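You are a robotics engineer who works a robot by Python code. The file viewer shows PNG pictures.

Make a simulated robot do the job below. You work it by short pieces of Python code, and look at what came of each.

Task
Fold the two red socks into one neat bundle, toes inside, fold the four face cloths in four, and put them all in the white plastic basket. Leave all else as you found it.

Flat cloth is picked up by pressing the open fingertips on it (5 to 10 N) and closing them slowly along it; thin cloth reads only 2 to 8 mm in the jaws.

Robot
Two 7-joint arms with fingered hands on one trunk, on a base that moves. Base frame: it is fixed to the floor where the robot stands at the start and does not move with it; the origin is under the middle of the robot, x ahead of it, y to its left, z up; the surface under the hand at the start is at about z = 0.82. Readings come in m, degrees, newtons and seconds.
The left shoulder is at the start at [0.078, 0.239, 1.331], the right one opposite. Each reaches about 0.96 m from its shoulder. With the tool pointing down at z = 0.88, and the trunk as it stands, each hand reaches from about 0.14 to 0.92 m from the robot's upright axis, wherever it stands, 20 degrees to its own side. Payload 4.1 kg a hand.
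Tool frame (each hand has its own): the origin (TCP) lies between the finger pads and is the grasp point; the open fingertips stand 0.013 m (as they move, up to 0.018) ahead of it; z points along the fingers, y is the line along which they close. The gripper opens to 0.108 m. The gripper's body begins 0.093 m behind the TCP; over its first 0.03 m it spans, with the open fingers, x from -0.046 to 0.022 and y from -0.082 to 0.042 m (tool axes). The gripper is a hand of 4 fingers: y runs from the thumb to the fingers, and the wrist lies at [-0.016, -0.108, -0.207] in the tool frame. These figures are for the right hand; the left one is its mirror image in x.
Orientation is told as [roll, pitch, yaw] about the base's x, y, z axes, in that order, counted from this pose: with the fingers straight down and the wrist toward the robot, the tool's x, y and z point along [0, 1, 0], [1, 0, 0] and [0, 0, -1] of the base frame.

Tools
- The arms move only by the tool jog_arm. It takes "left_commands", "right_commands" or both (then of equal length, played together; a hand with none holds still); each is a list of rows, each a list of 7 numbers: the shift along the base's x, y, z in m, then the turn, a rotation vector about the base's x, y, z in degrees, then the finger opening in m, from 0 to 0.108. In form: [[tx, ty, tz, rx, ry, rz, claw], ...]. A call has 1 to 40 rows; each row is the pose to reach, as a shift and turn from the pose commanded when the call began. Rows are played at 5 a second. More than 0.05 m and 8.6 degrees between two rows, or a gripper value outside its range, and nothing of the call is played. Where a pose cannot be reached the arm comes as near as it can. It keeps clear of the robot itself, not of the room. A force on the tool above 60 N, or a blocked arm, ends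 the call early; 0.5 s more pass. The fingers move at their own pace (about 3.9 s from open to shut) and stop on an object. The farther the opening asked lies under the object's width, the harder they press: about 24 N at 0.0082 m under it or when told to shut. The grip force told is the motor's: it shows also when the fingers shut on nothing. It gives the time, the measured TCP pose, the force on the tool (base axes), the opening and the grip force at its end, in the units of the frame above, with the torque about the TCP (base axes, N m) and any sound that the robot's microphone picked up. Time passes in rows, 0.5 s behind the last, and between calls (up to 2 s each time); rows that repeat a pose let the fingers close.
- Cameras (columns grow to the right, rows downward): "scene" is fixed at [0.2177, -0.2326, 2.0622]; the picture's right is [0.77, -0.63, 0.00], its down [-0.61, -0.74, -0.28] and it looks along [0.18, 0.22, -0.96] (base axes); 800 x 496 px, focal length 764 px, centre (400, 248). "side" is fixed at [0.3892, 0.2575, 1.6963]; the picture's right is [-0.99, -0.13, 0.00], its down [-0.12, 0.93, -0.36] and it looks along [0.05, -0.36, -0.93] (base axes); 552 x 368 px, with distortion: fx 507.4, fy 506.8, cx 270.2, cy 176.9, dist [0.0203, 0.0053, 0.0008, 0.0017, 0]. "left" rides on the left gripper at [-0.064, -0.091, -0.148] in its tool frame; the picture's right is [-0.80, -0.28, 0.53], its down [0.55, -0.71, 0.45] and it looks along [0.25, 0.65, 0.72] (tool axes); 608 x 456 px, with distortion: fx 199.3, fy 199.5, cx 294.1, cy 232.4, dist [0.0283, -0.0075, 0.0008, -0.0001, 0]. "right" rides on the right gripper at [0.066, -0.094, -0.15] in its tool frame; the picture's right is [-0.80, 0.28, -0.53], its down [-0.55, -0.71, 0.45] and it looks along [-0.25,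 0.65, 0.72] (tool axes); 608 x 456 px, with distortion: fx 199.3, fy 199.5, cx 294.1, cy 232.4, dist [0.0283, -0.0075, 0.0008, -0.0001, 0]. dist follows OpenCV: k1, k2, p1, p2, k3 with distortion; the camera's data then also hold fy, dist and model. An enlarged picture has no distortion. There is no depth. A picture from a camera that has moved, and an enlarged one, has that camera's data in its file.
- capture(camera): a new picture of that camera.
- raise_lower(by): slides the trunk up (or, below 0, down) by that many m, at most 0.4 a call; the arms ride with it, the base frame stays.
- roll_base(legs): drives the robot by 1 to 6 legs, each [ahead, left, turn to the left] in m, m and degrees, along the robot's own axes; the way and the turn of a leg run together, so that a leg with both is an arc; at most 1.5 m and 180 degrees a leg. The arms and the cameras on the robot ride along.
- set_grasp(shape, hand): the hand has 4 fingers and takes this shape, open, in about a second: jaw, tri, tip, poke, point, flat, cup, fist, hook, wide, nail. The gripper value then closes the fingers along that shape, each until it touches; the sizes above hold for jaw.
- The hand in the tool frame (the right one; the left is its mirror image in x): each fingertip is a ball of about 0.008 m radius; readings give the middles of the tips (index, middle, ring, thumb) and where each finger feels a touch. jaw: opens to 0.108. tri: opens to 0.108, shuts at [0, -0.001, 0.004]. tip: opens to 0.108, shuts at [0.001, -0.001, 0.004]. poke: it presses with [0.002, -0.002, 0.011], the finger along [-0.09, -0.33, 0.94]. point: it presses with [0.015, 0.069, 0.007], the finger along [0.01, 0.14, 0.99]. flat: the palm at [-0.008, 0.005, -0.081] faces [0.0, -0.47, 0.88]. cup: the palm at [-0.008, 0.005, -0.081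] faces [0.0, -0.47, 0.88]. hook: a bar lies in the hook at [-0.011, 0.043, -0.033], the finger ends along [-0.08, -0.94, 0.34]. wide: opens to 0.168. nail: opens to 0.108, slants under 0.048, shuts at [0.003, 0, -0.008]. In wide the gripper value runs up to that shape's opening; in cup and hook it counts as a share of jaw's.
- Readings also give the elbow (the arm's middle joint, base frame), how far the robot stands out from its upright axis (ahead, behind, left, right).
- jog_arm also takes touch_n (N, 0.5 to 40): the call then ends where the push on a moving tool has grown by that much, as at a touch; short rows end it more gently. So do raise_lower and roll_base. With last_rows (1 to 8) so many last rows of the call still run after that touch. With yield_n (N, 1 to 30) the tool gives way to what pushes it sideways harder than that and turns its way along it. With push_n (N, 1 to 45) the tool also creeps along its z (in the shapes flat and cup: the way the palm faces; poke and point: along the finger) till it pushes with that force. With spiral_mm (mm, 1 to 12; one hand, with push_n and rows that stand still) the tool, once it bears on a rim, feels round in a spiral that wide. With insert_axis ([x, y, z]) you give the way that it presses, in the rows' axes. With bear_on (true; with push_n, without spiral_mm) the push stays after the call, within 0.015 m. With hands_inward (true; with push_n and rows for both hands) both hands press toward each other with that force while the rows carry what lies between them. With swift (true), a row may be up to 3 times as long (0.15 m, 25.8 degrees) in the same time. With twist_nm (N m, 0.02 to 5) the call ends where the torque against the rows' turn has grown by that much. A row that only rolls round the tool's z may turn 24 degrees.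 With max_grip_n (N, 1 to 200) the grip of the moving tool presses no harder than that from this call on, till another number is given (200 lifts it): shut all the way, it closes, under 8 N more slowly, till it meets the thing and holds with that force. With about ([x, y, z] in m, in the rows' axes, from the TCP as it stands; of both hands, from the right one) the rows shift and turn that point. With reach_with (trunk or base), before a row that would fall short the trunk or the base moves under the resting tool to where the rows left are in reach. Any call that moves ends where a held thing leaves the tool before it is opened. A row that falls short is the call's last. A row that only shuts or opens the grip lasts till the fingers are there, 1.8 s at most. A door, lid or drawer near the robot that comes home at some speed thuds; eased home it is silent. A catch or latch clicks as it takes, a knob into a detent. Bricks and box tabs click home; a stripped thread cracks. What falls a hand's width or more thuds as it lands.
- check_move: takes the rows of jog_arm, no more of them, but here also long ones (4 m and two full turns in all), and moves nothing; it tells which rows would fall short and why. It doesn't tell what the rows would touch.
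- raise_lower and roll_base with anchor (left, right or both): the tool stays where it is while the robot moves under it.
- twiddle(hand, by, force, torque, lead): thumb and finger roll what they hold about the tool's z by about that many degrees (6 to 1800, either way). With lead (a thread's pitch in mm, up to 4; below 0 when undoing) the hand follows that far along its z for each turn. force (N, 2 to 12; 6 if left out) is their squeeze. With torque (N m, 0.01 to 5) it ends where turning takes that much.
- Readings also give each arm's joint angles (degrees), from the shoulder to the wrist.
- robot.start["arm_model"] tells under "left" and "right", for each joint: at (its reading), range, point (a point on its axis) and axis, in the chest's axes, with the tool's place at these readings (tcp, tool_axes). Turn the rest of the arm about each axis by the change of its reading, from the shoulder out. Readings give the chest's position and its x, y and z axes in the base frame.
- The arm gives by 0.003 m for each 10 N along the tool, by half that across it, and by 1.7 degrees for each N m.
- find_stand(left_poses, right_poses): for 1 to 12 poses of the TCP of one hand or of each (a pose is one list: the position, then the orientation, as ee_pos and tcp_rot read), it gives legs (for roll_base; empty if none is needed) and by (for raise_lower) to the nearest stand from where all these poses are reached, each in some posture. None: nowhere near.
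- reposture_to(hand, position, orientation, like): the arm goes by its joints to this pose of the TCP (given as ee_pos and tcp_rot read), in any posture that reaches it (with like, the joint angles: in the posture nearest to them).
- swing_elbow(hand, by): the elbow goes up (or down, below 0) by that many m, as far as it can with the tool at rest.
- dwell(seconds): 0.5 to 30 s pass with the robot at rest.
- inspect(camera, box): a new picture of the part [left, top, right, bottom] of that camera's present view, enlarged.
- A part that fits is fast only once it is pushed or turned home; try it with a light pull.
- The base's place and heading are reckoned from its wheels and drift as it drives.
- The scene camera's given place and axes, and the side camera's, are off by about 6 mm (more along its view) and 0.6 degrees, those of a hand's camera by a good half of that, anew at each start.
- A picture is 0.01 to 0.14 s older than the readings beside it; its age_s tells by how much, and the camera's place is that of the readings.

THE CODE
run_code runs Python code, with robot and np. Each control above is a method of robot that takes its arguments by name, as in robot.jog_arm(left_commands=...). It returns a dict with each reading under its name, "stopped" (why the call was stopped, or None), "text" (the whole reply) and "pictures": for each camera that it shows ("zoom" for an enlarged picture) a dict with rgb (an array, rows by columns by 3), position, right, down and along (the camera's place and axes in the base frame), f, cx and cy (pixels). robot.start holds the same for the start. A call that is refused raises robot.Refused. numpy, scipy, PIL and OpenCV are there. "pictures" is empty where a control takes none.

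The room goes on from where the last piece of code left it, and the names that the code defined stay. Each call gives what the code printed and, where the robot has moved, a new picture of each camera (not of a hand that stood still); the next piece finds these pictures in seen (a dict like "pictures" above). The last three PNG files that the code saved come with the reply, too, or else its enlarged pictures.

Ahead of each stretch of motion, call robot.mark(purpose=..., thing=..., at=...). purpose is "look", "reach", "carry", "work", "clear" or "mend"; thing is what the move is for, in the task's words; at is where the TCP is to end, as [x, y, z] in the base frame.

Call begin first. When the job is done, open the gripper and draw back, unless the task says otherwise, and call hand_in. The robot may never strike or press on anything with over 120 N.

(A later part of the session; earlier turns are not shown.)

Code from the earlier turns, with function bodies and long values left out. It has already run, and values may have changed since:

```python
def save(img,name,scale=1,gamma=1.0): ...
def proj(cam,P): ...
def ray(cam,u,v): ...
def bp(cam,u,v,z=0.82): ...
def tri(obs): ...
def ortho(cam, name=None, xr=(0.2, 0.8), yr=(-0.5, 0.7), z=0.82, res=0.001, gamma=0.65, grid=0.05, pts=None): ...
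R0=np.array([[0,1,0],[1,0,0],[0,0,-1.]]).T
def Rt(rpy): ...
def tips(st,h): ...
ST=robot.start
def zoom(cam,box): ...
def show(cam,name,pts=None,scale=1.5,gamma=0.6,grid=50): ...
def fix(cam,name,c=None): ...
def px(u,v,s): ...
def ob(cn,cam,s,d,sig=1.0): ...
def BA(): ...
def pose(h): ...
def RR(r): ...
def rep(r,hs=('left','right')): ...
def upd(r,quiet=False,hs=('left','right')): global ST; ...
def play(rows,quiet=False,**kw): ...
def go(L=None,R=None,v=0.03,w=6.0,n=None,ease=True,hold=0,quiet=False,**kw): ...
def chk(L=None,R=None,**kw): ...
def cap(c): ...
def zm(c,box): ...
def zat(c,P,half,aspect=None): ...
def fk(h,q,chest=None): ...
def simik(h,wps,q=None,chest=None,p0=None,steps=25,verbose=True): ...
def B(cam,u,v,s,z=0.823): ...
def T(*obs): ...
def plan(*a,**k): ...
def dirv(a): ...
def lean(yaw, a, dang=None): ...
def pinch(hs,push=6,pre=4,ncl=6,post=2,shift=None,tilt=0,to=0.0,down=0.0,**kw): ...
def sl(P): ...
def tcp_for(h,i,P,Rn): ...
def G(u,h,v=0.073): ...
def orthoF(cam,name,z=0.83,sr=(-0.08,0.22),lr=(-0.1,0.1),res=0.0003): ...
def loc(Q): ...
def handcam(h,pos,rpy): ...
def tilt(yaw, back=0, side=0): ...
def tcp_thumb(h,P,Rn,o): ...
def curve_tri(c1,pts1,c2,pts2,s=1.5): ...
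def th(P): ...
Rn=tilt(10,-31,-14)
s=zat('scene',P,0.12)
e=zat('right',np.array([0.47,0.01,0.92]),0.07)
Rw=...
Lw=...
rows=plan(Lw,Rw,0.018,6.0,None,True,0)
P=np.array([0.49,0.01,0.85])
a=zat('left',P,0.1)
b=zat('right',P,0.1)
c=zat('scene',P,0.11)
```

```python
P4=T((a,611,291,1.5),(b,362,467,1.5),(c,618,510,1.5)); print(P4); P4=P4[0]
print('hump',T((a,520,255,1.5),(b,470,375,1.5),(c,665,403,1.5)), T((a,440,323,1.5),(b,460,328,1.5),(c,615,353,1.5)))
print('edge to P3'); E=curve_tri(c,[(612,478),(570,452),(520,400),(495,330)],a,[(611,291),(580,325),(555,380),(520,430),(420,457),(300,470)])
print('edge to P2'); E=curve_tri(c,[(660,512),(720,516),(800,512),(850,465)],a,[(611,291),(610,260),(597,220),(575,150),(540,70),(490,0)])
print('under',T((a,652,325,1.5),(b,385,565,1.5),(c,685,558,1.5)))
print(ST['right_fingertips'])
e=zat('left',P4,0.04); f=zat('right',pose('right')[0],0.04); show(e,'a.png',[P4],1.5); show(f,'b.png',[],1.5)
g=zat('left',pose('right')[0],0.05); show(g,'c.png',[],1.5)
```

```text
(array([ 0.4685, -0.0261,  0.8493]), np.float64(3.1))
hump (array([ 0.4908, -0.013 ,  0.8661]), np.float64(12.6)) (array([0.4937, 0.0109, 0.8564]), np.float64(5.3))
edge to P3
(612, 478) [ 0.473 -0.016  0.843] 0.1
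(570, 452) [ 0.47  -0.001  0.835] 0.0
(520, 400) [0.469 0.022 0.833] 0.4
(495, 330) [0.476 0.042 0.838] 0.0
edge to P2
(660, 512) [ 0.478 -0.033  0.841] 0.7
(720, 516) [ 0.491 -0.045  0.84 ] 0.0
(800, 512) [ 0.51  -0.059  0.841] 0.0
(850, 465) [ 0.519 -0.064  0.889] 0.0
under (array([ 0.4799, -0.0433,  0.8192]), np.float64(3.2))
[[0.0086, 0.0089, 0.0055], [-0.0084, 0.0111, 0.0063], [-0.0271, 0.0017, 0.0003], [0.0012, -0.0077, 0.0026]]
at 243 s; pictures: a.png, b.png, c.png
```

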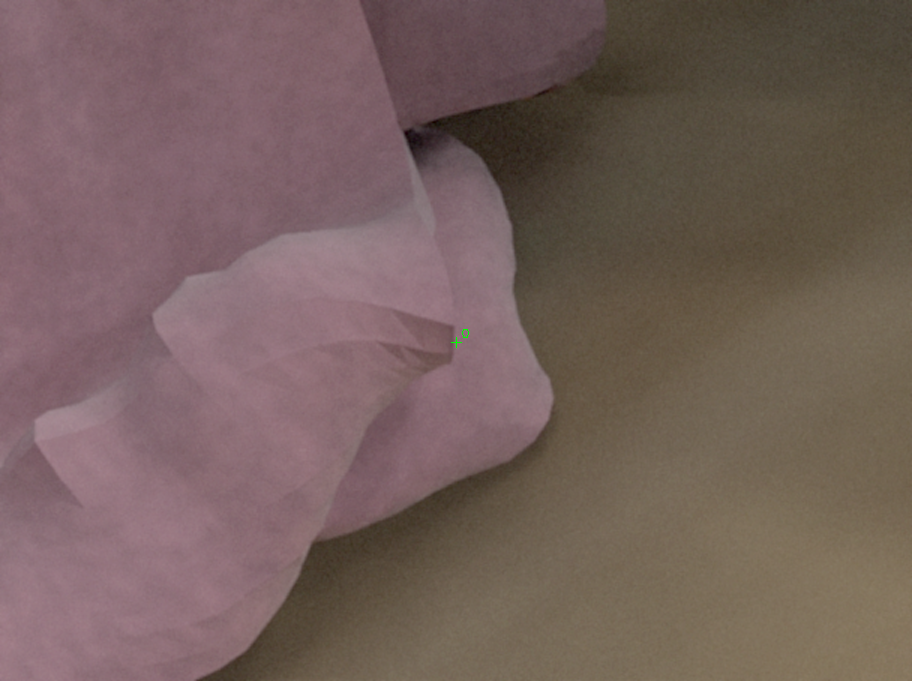

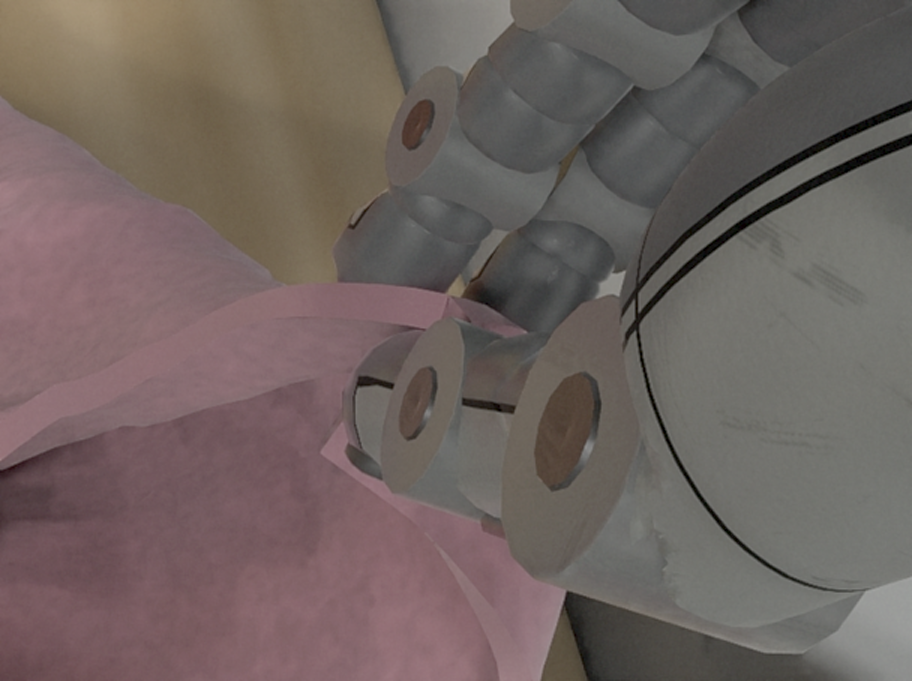

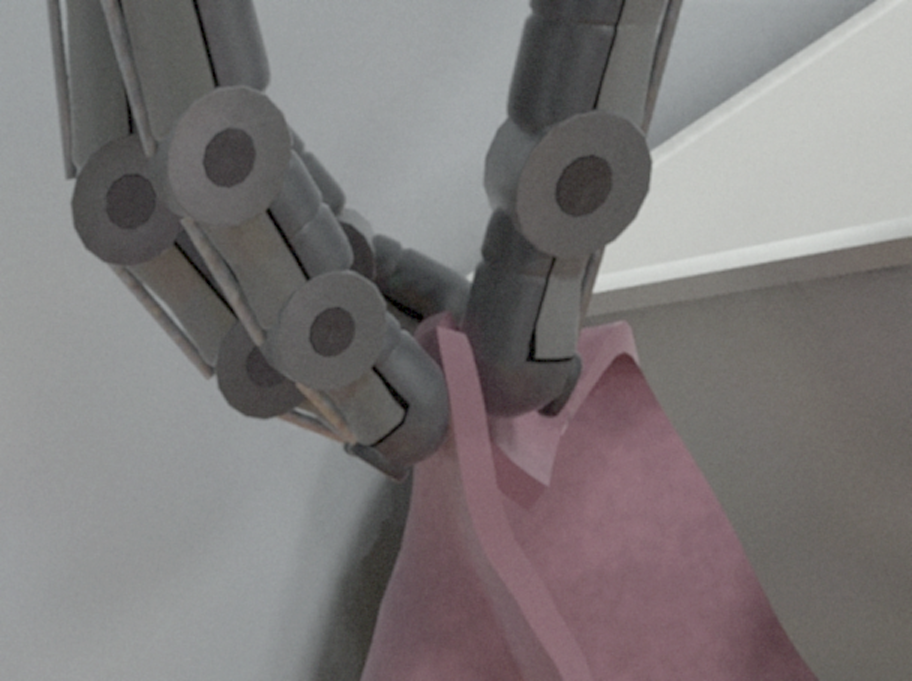

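```python
def thl(P): return tcp_for('left',3,P,Rn)
for yaw,bk,sd in [(8,-34,6),(8,-34,14),(0,-34,10)]:
    Rn=tilt(yaw,bk,sd)
    Lw=[(thl([0.425,0.01,0.87]),Rn,0.032),(thl([0.445,-0.027,0.840]),Rn,0.032),(thl([0.465,-0.024,0.8365]),Rn,0.032)]
    print(yaw,bk,sd); chk(L=Lw,v=0.018)
    cam=Lw[-1][0]+(Rn.as_matrix()@R0)@np.array([-0.064,-0.091,-0.148]); print('cam',cam.round(3))
```

```text
8 -34 6
13 rows
every row is in reach
left fingertips at the last pose, as now bent (base frame): [[0.506, -0.029, 0.863], [0.504, -0.01, 0.862], [0.502, 0.007, 0.864], [0.465, -0.024, 0.836]]
cam [ 0.33  -0.093  0.929]
8 -34 14
13 rows
every row is in reach
left fingertips at the last pose, as now bent (base frame): [[0.505, -0.029, 0.865], [0.505, -0.011, 0.861], [0.504, 0.007, 0.861], [0.465, -0.024, 0.836]]
cam [ 0.324 -0.072  0.933]
0 -34 10
13 rows
every row is in reach
left fingertips at the last pose, as now bent (base frame): [[0.504, -0.035, 0.864], [0.506, -0.016, 0.861], [0.506, 0.001, 0.862], [0.465, -0.024, 0.836]]
cam [ 0.32  -0.063  0.931]
at 243 s; pictures: scene, side
```

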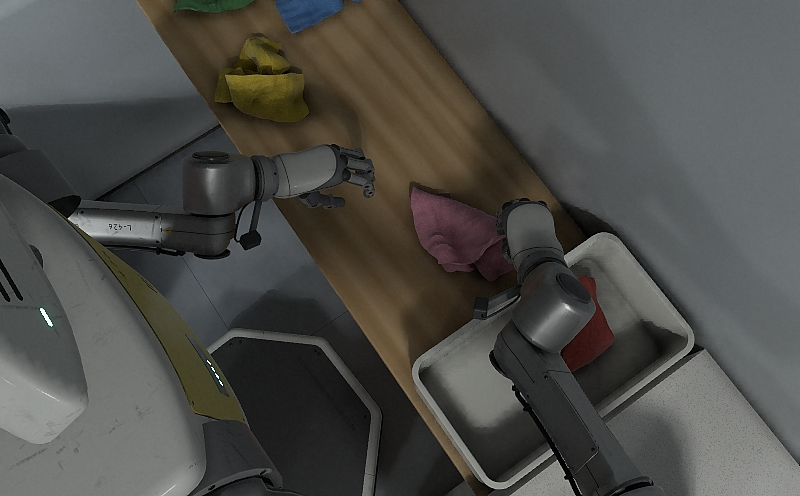

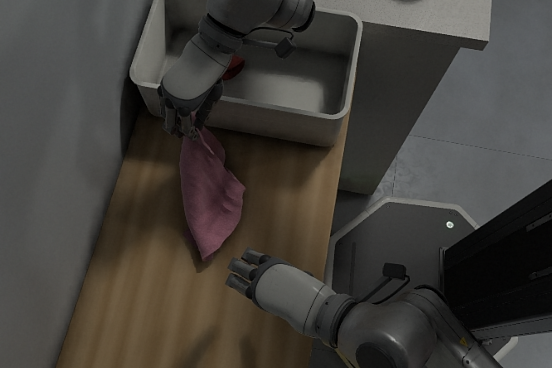

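```python
Rn=tilt(5,-34,12); zt=(Rn.as_matrix()@R0)[:,2]
Pt=np.array([0.4655,-0.024,0.8365])
Lw=[(thl(Pt-0.06*zt+[-0.005,0.02,0]),Rn,0.032),(thl(Pt-0.022*zt),Rn,0.032),(thl(Pt),Rn,0.032)]
robot.mark(purpose='mend',thing='pink face cloth: take the slipped corner again',at=Lw[-1][0].round(3).tolist())
r=go(L=Lw,v=0.017)
print(tips(ST,'left').round(4))
P=np.array([0.48,-0.02,0.85])
a=zat('left',P,0.045); b=zat('right',P,0.06)
for k,n in ((a,'a'),(b,'b')): show(k,n+'.png',[],1.5)
```

```text
t 246.9 stopped: None
  left [0.4843, -0.0245, 0.8528] [-12.3, -34.0, 5.2] F [0.4, -0.9, 2.5] w 0.0325 g 0.1 q [4.0, 12.7, -63.7, 80.2, -72.0, -53.7, 112.0]
  | left joints allow a turn about the tool's z of: [220.0, -50.0]
[[ 0.5059 -0.0324  0.8651]
 [ 0.5068 -0.0136  0.8622]
 [ 0.5055  0.0043  0.8627]
 [ 0.4658 -0.0247  0.837 ]]
at 247 s; pictures: scene, left, side, a.png, b.png
```

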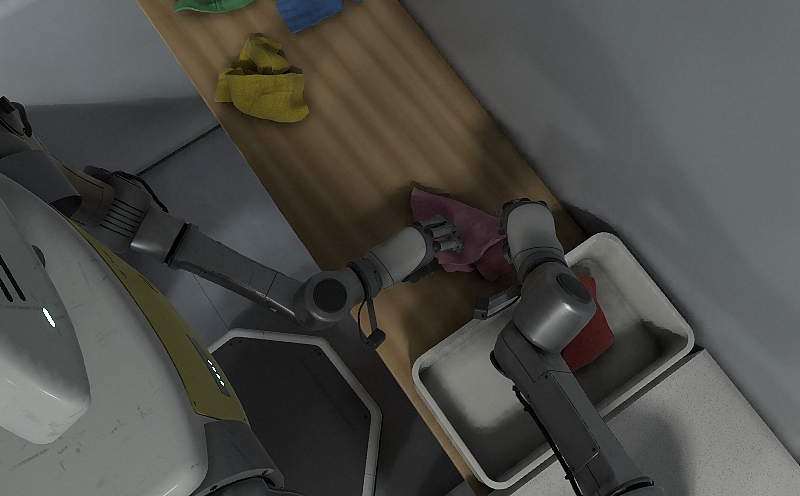

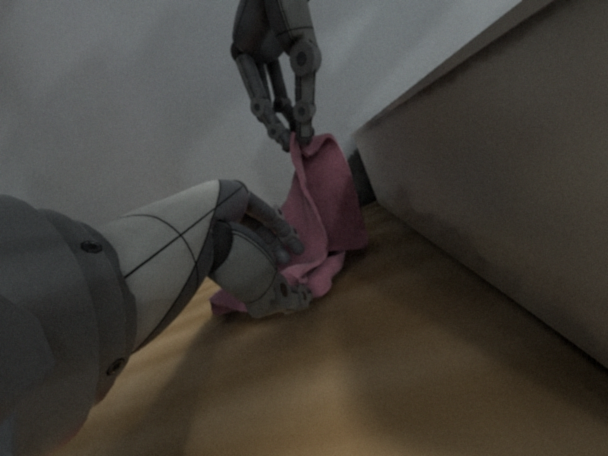

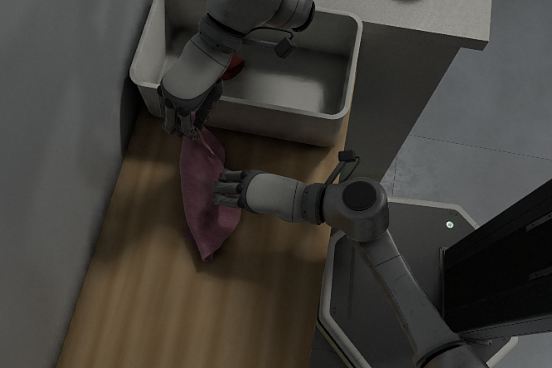

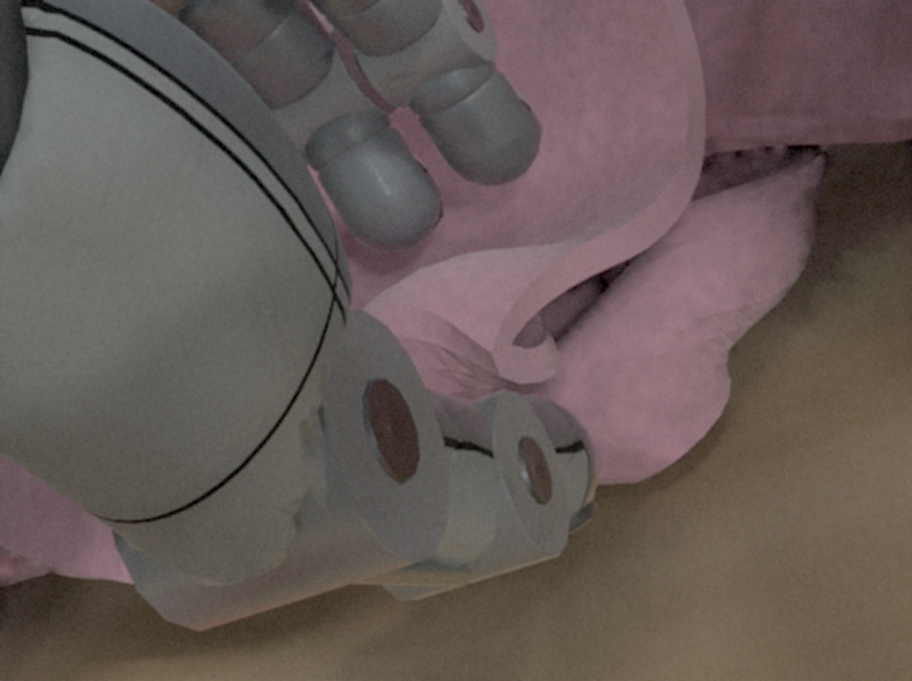

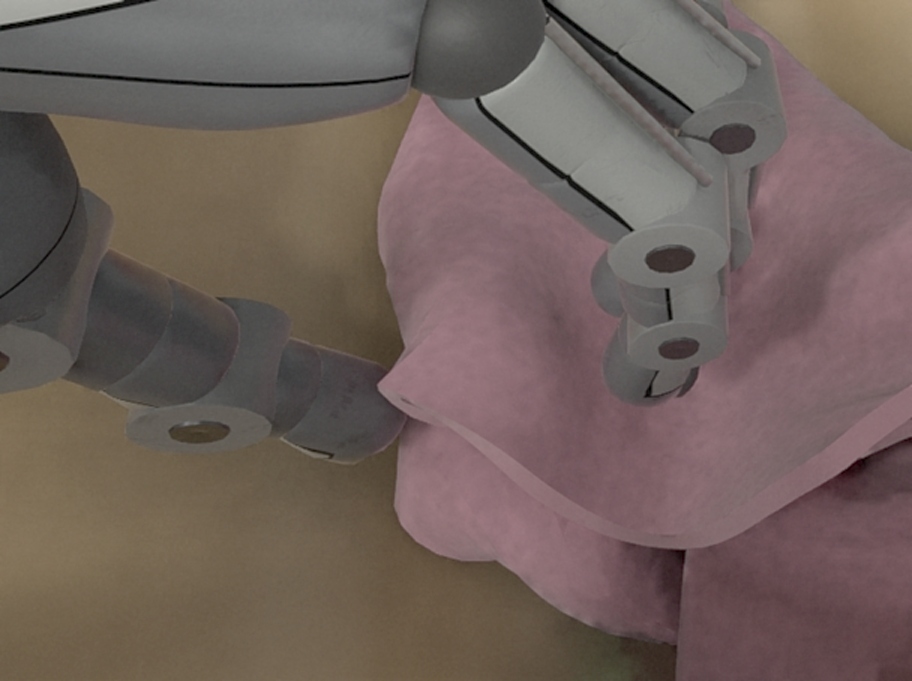

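```python
rows=np.zeros((10,7)); s=np.r_[np.linspace(0,1,7)[1:],1,1,1,1]
rows[:,6]=0.032*(1-s); rows[:,:3]=np.outer(s,[0.001,0.001,-0.004])
r=play({'left':rows})
print(tips(ST,'left').round(4), ST['right_width'],ST['right_finger_force'])
a=zat('left',P,0.045); b=zat('right',P,0.06)
for k,n in ((a,'a'),(b,'b')): show(k,n+'.png',[],1.5)
```

```text
t 250.2 stopped: None
  left [0.4844, -0.0236, 0.8486] [-12.3, -33.9, 5.2] F [-0.1, 0.4, 2.4] w 0.0098 g 24.4 q [4.1, 12.7, -63.8, 79.4, -72.3, -53.5, 112.9]
  | left_mean force: [-0.08, 0.35, 2.43]
  | right_mean force: [-1.25, -0.09, -1.72]
  | left joints allow a turn about the tool's z of: [220.0, -50.0]
[[ 0.4976 -0.031   0.8541]
 [ 0.4957 -0.0141  0.8516]
 [ 0.4924  0.0033  0.8487]
 [ 0.481  -0.025   0.8463]] 0.0003 10.2
at 250 s; pictures: scene, left, side, a.png, b.png
```

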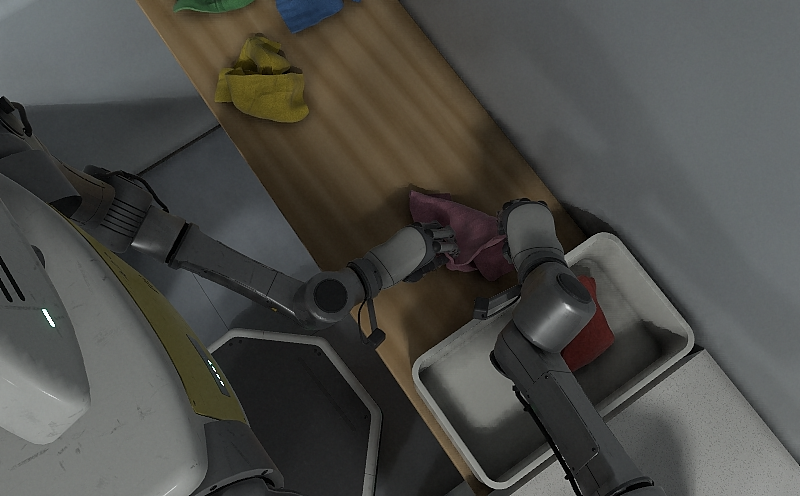

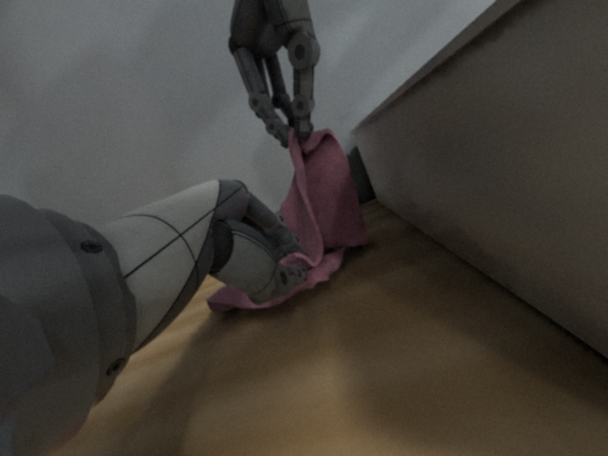

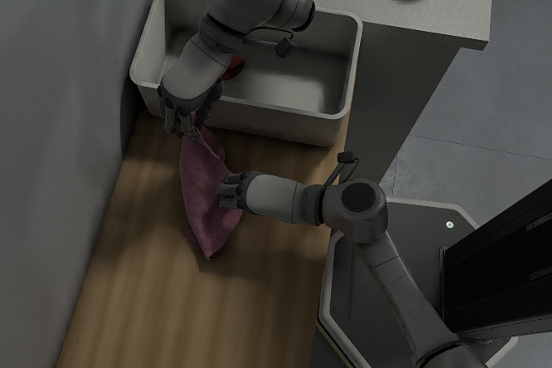

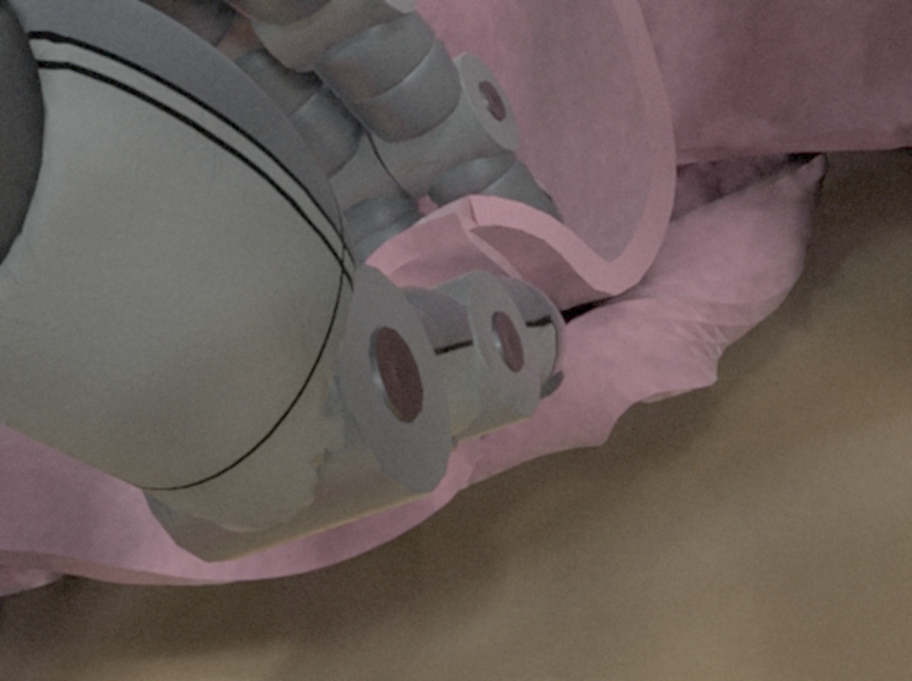

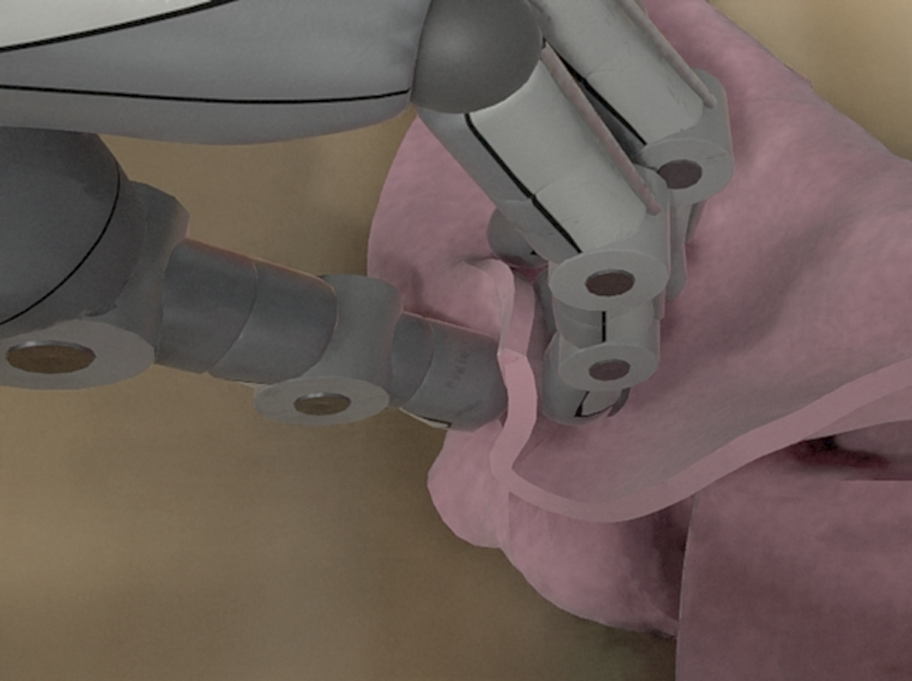

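```python
Lw=[([0.481,-0.003,0.91],tilt(-3,-29,10),0),([0.488,0.10,1.04],tilt(-35,-17,4),0),([0.506,0.195,1.115],lean(-55,-10),0)]
Rw=[([0.553,-0.08,1.008],tilt(55,-12,0),0),([0.525,-0.04,1.078],tilt(52,-11,0),0),([0.494,0.022,1.115],tilt(48,-10,0),0)]
rows=plan(Lw,Rw,0.022,6.0,None,True,0)
t=robot.check_move(left_commands=rows['left'].round(5).tolist(),right_commands=rows['right'].round(5).tolist())['text']; print(t)
if 'every row is in reach' in t:
    robot.mark(purpose='work',thing='pink face cloth: lift and spread by two corners',at=[0.5,0.11,1.115])
    r=play(rows)
    P=np.array([0.5,0.11,0.98])
    a=zat('left',P,0.2); b=zat('right',P,0.2); c=zat('side',P,0.16); s=zat('scene',P+[0,0,0.05],0.14)
    for k,n in ((a,'a'),(b,'b'),(c,'c')): show(k,n+'.png',[],1.5)
```

```text
every row is in reach
left fingertips at the last pose, as now bent (base frame): [[0.508, 0.18, 1.113], [0.521, 0.191, 1.114], [0.533, 0.205, 1.116], [0.502, 0.198, 1.114]]
right fingertips at the last pose, as now bent (base frame): [[0.493, 0.035, 1.111], [0.509, 0.026, 1.111], [0.516, 0.006, 1.115], [0.489, 0.018, 1.11]]
t 254.3 stopped: None
  left [0.5064, 0.1951, 1.1164] [-0.2, -10.6, -54.8] F [-0.1, -8.1, 1.0] w 0.0046 g 23.8 q [51.6, 81.0, -80.1, 135.4, 37.9, -24.2, 36.8]
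  right [0.4934, 0.0266, 1.1157] [0.1, -10.2, 48.5] F [0.3, 6.7, -1.5] w 0.0 g 23.6 q [64.5, 46.2, -89.1, 133.0, 16.7, -56.9, 71.8]
  | left joints allow a turn about the tool's z of: [10.0, -130.0]
  | right joints allow a turn about the tool's z of: [100.0, -170.0]
at 256 s; pictures: scene, right, left, side, a.png, b.png, c.png
```

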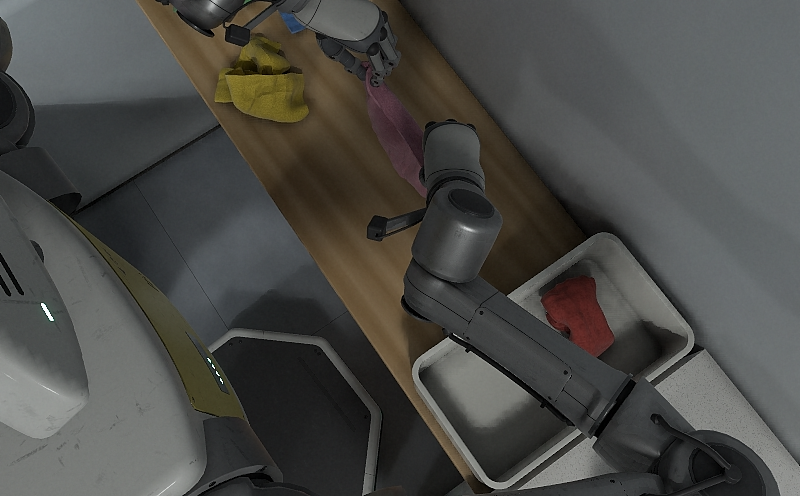

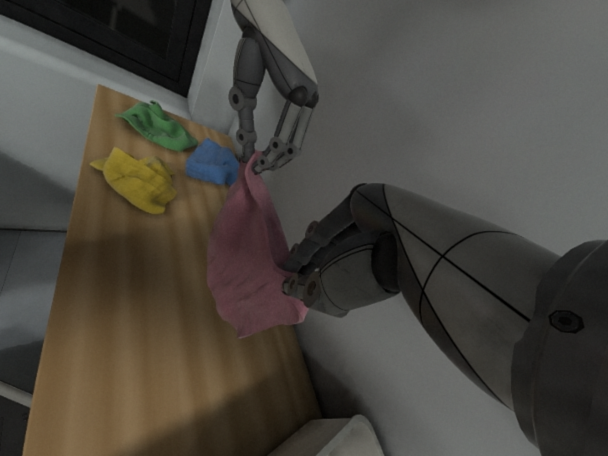

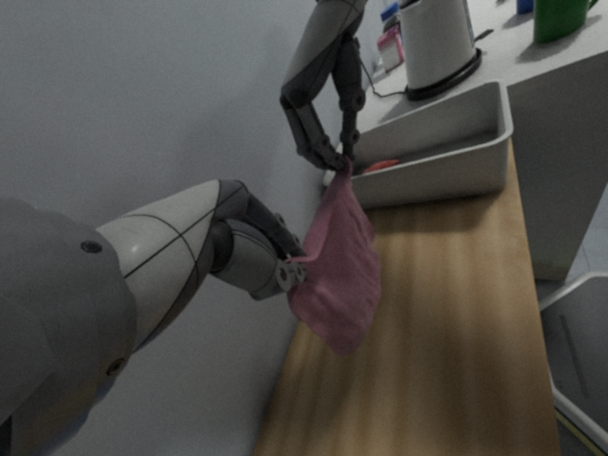

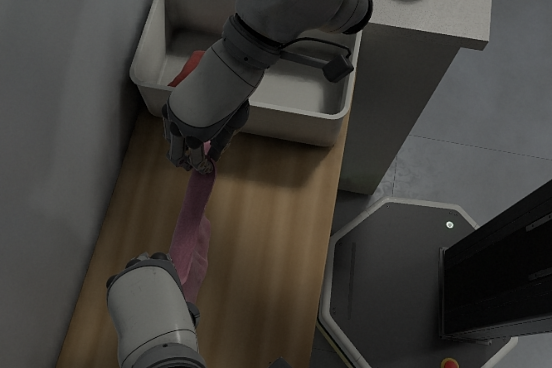

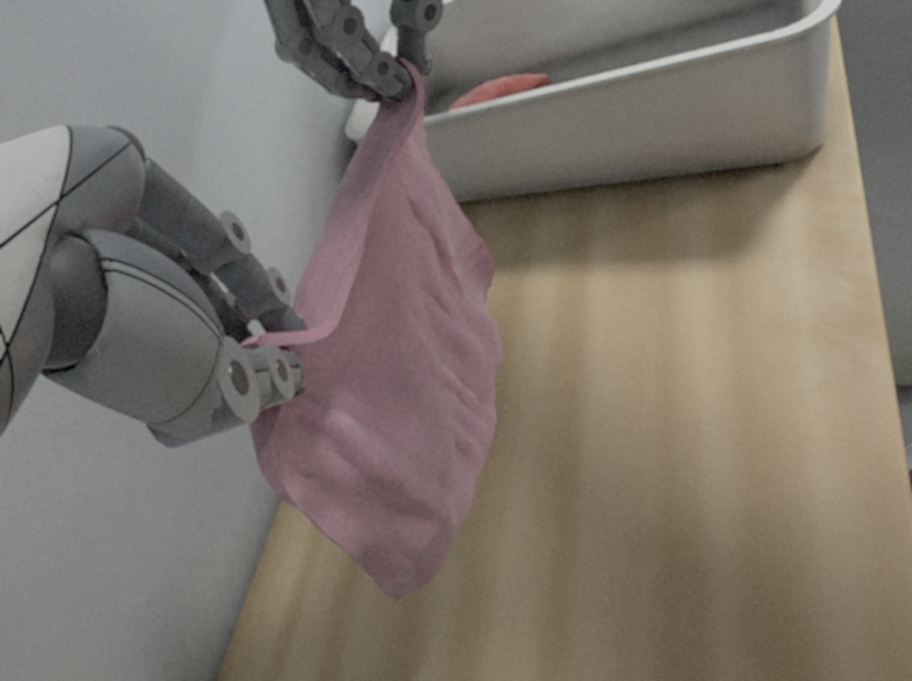

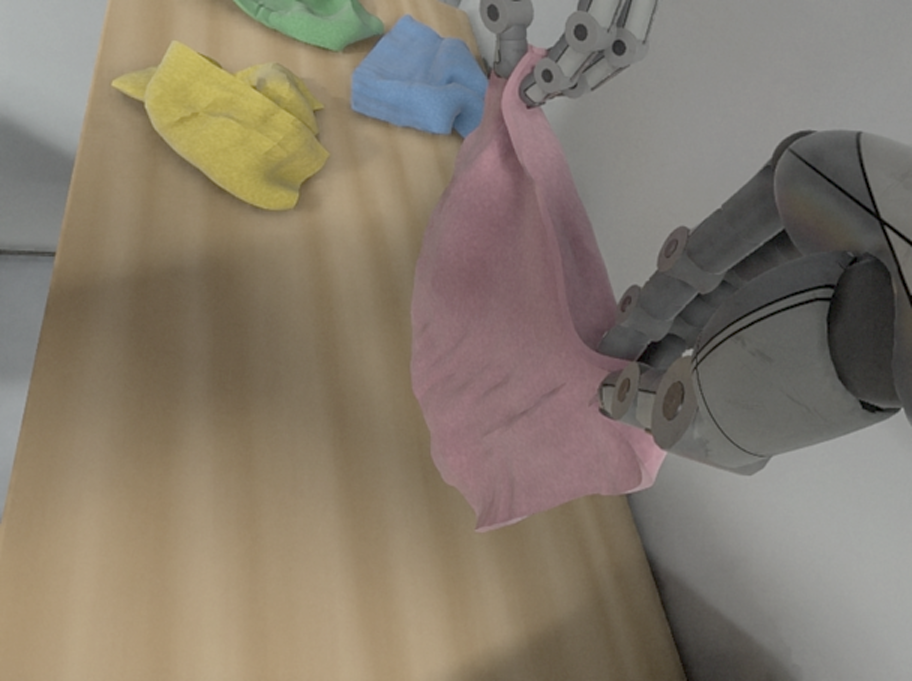

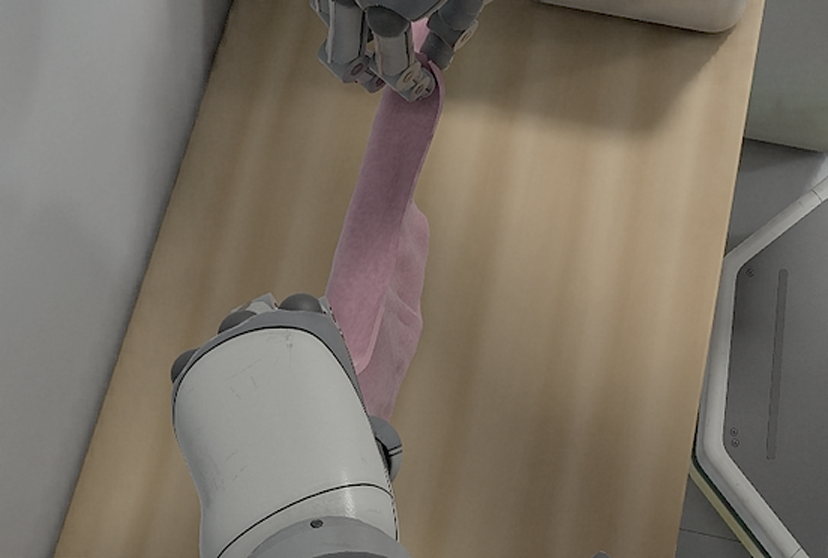

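```python
robot.mark(purpose='work',thing='pink face cloth: ease the stretch',at=[0.5,0.11,1.115])
rl=np.zeros((2,7)); rr=np.zeros((2,7)); rl[:,1]=[-0.004,-0.006]; rr[:,1]=[0.004,0.006]
r=play({'left':rl,'right':rr})
P=np.array([0.5,0.11,0.98])
a=zat('left',P,0.17); b=zat('right',P,0.17); c=zat('side',P,0.13); s=zat('scene',P+[0,0,0.05],0.14)
for k,n in ((a,'a'),(b,'b'),(s,'c')): show(k,n+'.png',[],1.6)
```

```text
t 257.4 stopped: None
  left [0.5067, 0.1897, 1.1151] [0.1, -10.3, -54.7] F [-1.1, -1.6, 0.8] w 0.0032 g 23.8 q [51.4, 80.0, -79.8, 135.5, 37.2, -25.7, 37.5]
  right [0.4941, 0.0286, 1.1144] [-0.1, -10.0, 48.4] F [-0.4, 1.4, -0.5] w 0.0 g 10.6 q [64.5, 45.7, -89.1, 132.7, 16.9, -57.5, 71.8]
  | left joints allow a turn about the tool's z of: [10.0, -120.0]
  | right joints allow a turn about the tool's z of: [100.0, -170.0]
at 258 s; pictures: scene, left, side, a.png, b.png, c.png
```

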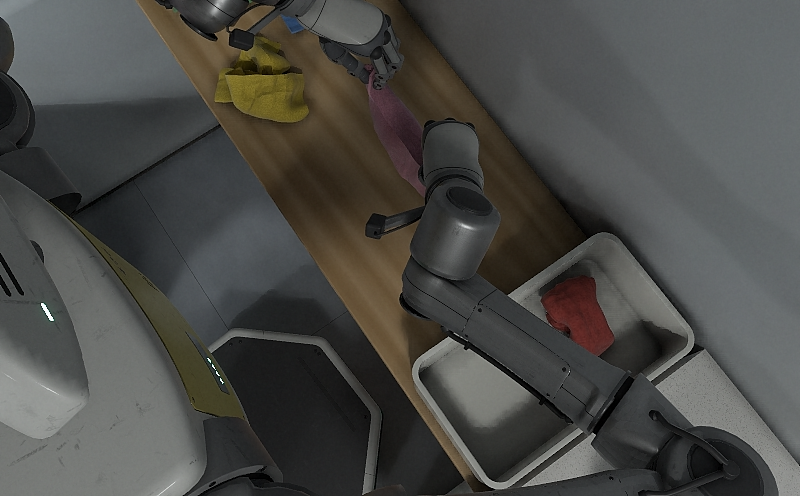

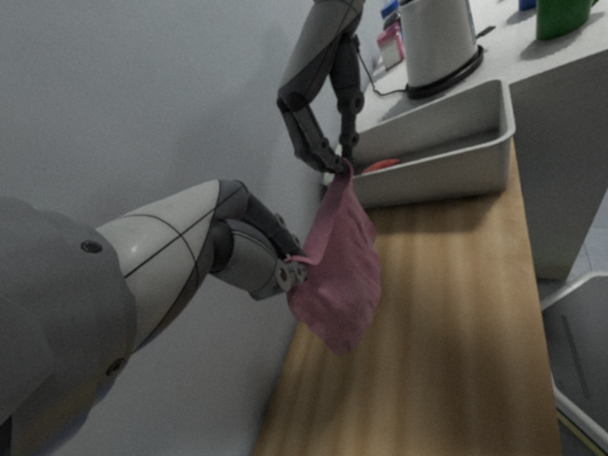

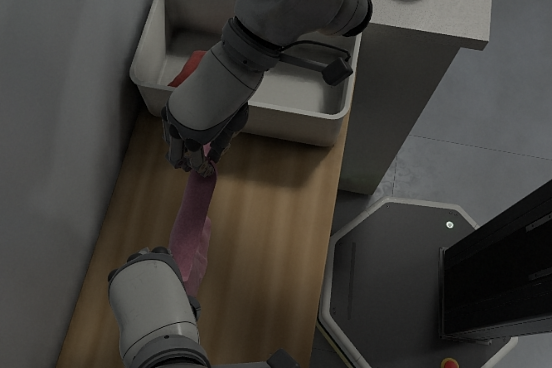

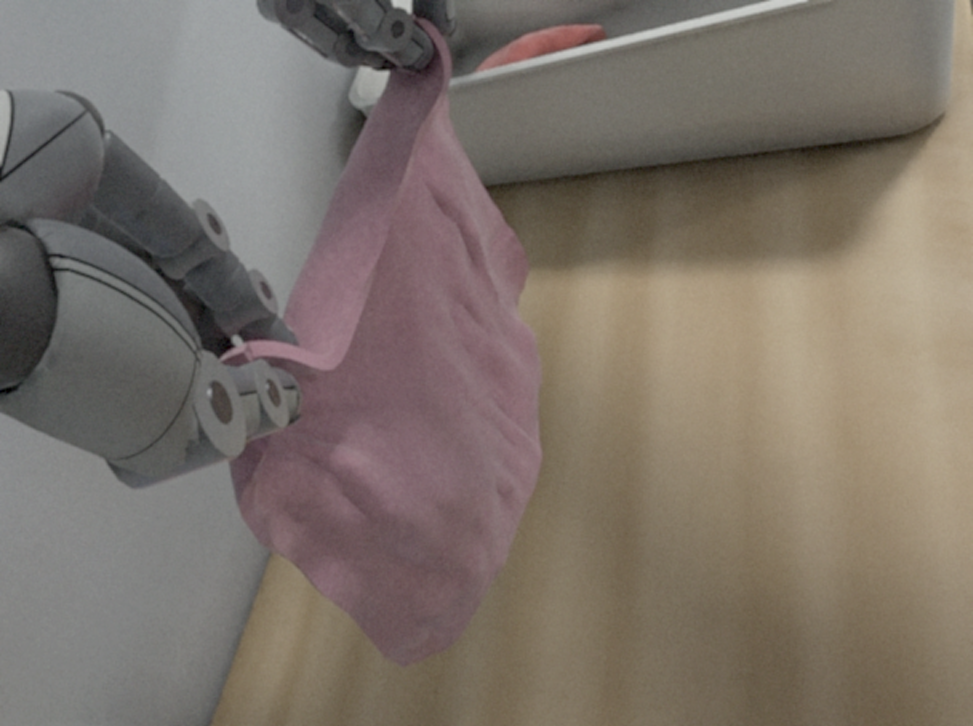

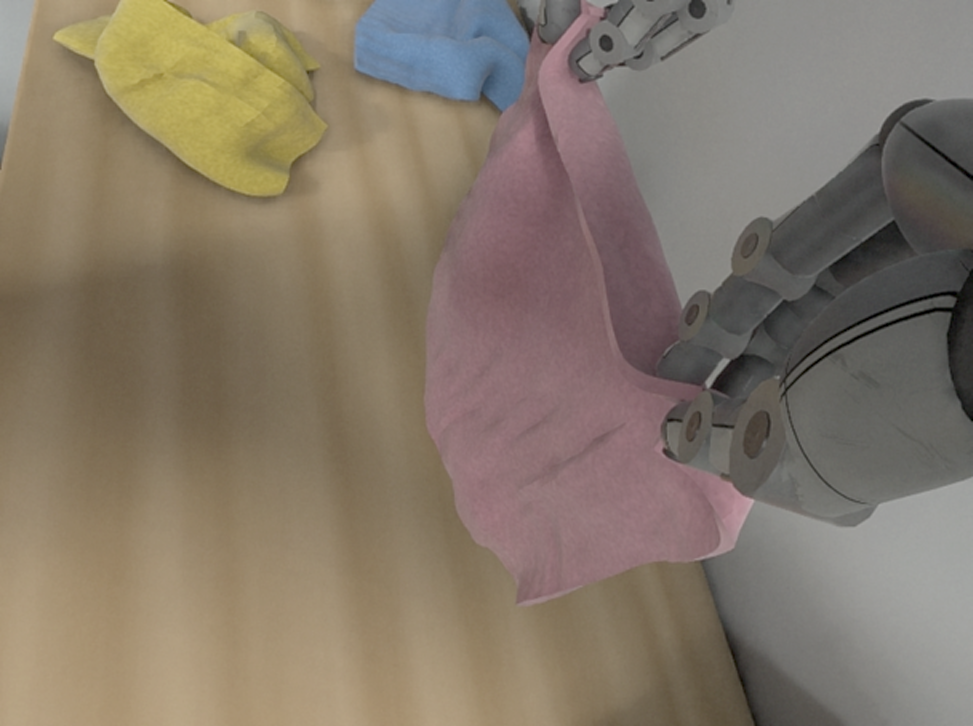

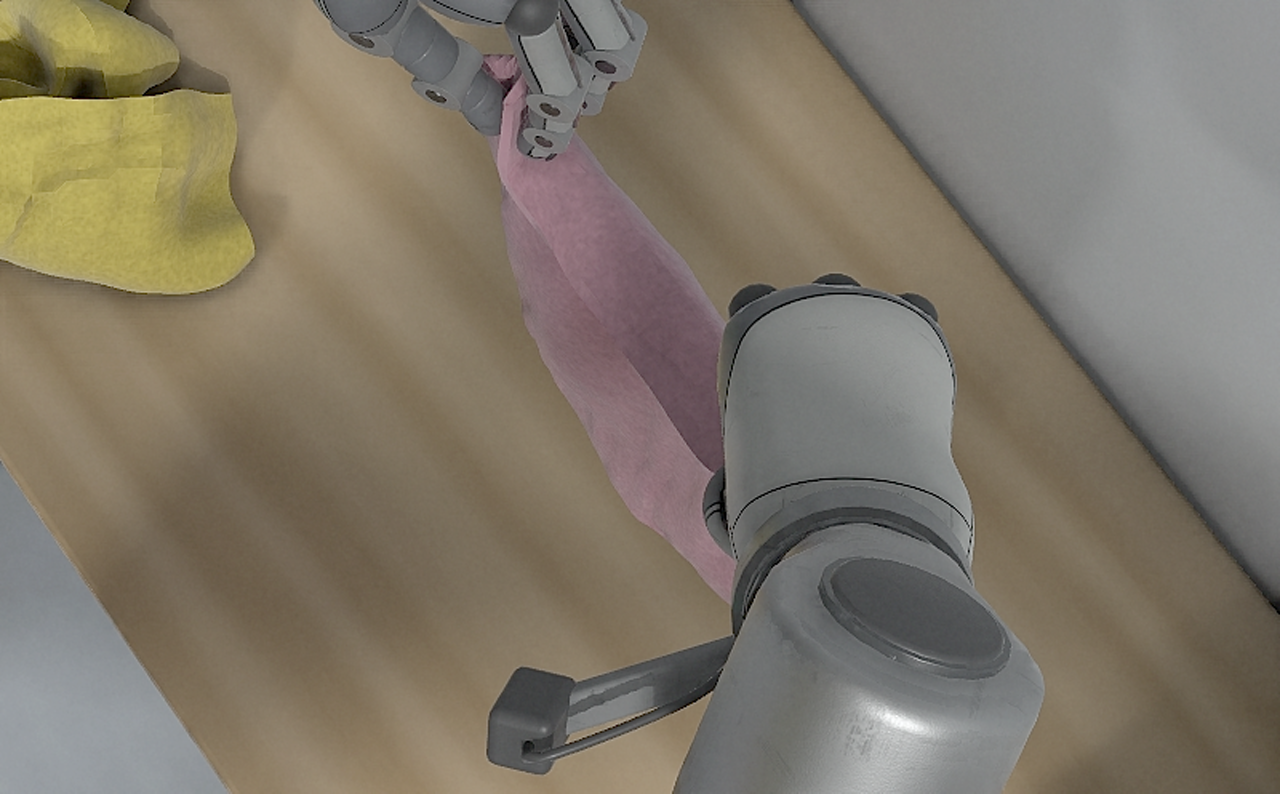

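```python
print('P1',T((b,520,603,1.6),(a,527,265,1.6)))
low_a=[(527,265),(520,310),(540,350),(541,455),(510,540),(455,645),(405,663),(345,610),(270,550),(235,480)]
E=curve_tri(b,[(515,580),(490,548),(458,510),(445,465),(428,420),(427,350),(435,270),(455,220),(490,150)],a,low_a,1.6)
print(np.linalg.norm(np.diff(E,axis=0),axis=1).cumsum().round(3))
print('right edge'); E=curve_tri(b,[(580,585),(650,563),(700,560),(735,548)],a,[(527,265),(505,220),(480,180),(450,120),(440,60)],1.6)
for x in (0.48,0.5,0.52):
    d=ray(a,*px(405,663,1.6)); d=d[1] if isinstance(d,tuple) else d
    o=a['position']; print(x,(o+d*(x-o[0])/d[0]).round(3))
show(c,'a.png',[],1.6)
e=zat('right',pose('right')[0]+[0,-0.02,-0.01],0.05); show(e,'b.png',[],1.5)
g=zat('side',pose('right')[0]+[0,-0.01,-0.01],0.04); show(g,'c.png',[],1.5)
```

```text
P1 (array([0.515 , 0.0129, 0.9246]), np.float64(1.2))
(515, 580) [ 1.029  0.135 -0.181] 0.1
(490, 548) [0.516 0.043 0.907] 0.1
(458, 510) [0.509 0.068 0.898] 0.1
(445, 465) [0.552 0.124 0.79 ] 0.0
(428, 420) [0.502 0.116 0.906] 0.1
(427, 350) [0.478 0.119 0.983] 0.0
(435, 270) [0.464 0.125 1.039] 0.1
(455, 220) [0.534 0.231 0.932] 0.1
(490, 150) [0.53  0.23  0.999] 0.3
[1.206 1.233 1.363 1.489 1.57  1.628 1.794 1.86 ]
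right edge
(580, 585) [0.516 0.007 0.981] 0.1
(650, 563) [0.517 0.002 1.031] 0.1
(700, 560) [ 0.51  -0.005  1.067] 0.1
(735, 548) [ 0.514 -0.006  1.072] 10.0
0.48 [0.48  0.241 1.053]
0.5 [0.5   0.239 1.013]
0.52 [0.52  0.237 0.973]
at 258 s; pictures: a.png, b.png, c.png
```

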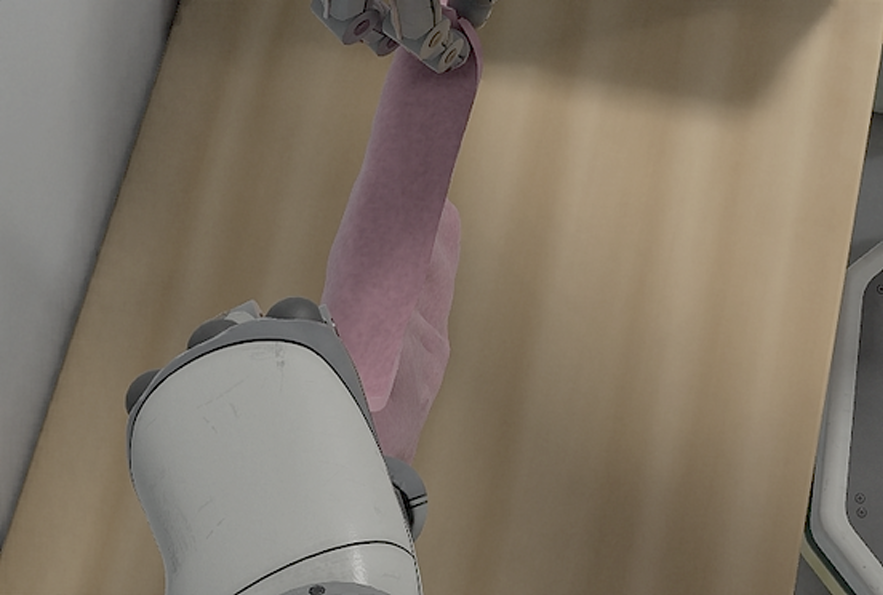

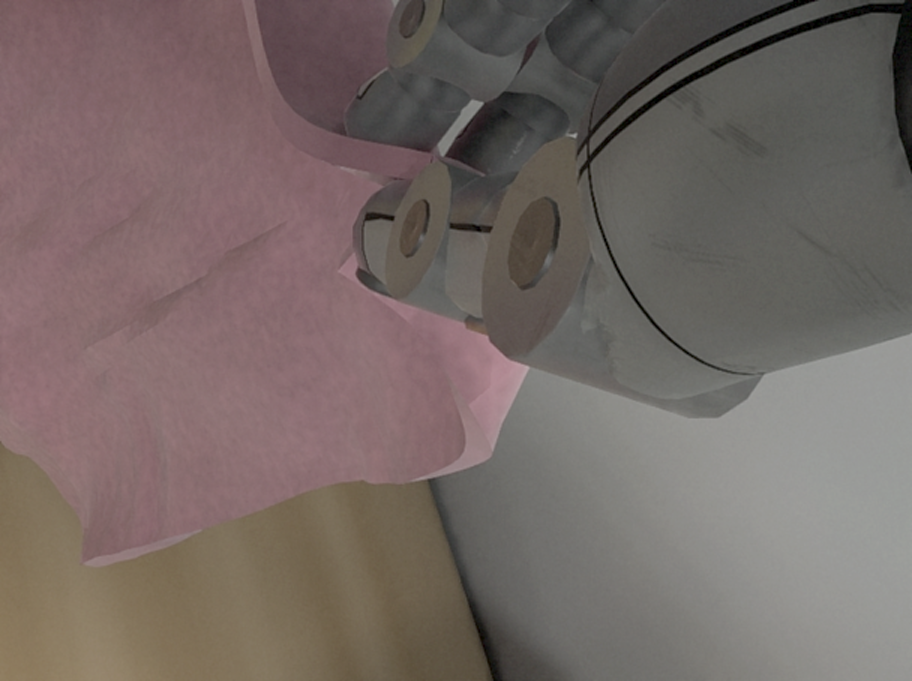

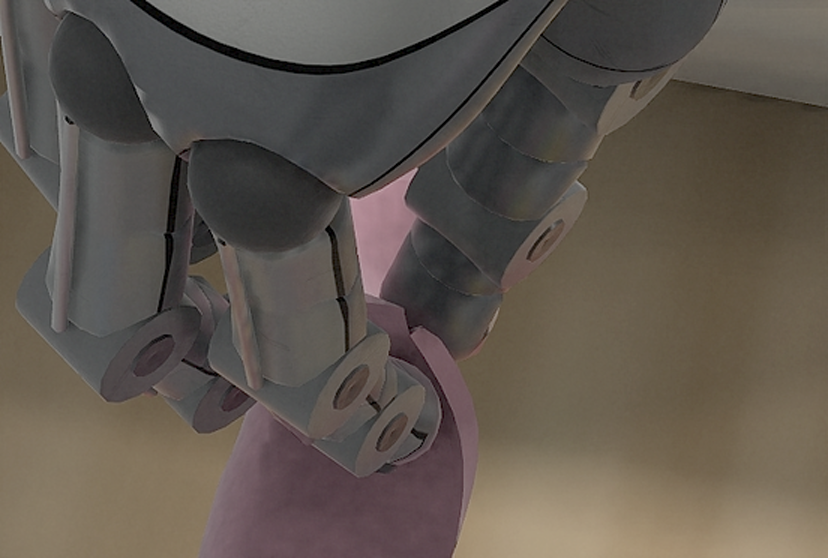

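```python
def pair(x,z,yc=0.109,half=0.080,ang=-4.3):
    u=dirv(90+ang); c=np.array([x,yc,z]); return c+half*u, c-half*u
RL=lean(-55,-10); RRt=tilt(48,-10,0)
wp=[(0.465,1.095),(0.447,1.062),(0.49,1.03),(0.55,0.985),(0.608,0.938)]
Lw=[(pair(*w)[0],RL,0) for w in wp]; Rw=[(pair(*w)[1],RRt,0) for w in wp]
rows=plan(Lw,Rw,0.016,6.0,None,True,0); print(len(rows['left']))
t=robot.check_move(left_commands=rows['left'].round(5).tolist(),right_commands=rows['right'].round(5).tolist())['text']; print(t)
q=simik('right',[(w[0],w[1]) for w in Rw])
if 'every row is in reach' in t:
    robot.mark(purpose='work',thing='pink face cloth: first fold, lay the lower half',at=[0.608,0.109,0.938])
    r=play(rows)
    P=np.array([0.54,0.11,0.85])
    a=zat('left',P,0.16); b=zat('right',P,0.16); c=zat('side',P,0.15); s=zat('scene',P,0.15)
    show(a,'a.png',[],1.5); show(b,'b.png',[],1.5); ortho(c,'c.png',xr=(0.40,0.68),yr=(-0.06,0.28),z=0.824,res=0.0004,grid=0.02)
```

```text
20
every row is in reach
left fingertips at the last pose, as now bent (base frame): [[0.616, 0.174, 0.935], [0.629, 0.184, 0.935], [0.639, 0.2, 0.939], [0.61, 0.191, 0.935]]
right fingertips at the last pose, as now bent (base frame): [[0.601, 0.043, 0.935], [0.618, 0.032, 0.934], [0.623, 0.012, 0.939], [0.597, 0.025, 0.934]]
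right [0.459 0.029 1.095] err 0.000 q [ 60.  44. -91. 135.  11. -61.  74.] elbow [ 0.398 -0.425  1.3  ] wrist [ 0.376 -0.088  1.28 ]
right [0.441 0.029 1.062] err 0.000 q [ 56.  42. -93. 133.   5. -62.  74.] elbow [ 0.385 -0.424  1.269] wrist [ 0.358 -0.088  1.247]
right [0.484 0.029 1.03 ] err 0.000 q [ 55.  42. -93. 124.   6. -53.  72.] elbow [ 0.384 -0.422  1.265] wrist [ 0.401 -0.088  1.215]
right [0.544 0.029 0.985] err 0.000 q [ 55.  39. -92. 110.   7. -42.  70.] elbow [ 0.388 -0.407  1.255] wrist [ 0.461 -0.088  1.17 ]
right [0.602 0.029 0.938] err 0.000 q [ 55.  34. -92.  94.  10. -31.  67.] elbow [ 0.393 -0.38   1.24 ] wrist [ 0.519 -0.088  1.123]
t 262.2 stopped: None
  left [0.6136, 0.1885, 0.9375] [-0.3, -9.8, -55.2] F [-0.3, -1.2, 1.0] w 0.0032 g 23.8 q [51.3, 58.2, -90.7, 99.1, 40.1, -8.9, 27.6]
  right [0.6024, 0.0292, 0.9379] [-0.1, -9.9, 47.9] F [0.3, 1.7, -1.1] w 0.0 g 10.8 q [54.3, 34.7, -91.8, 95.1, 9.2, -31.6, 66.9]
  | left joints allow a turn about the tool's z of: [290.0, -170.0]
  | right joints allow a turn about the tool's z of: [140.0, -230.0]
at 263 s; pictures: scene, right, left, side, a.png, b.png, c.png
```

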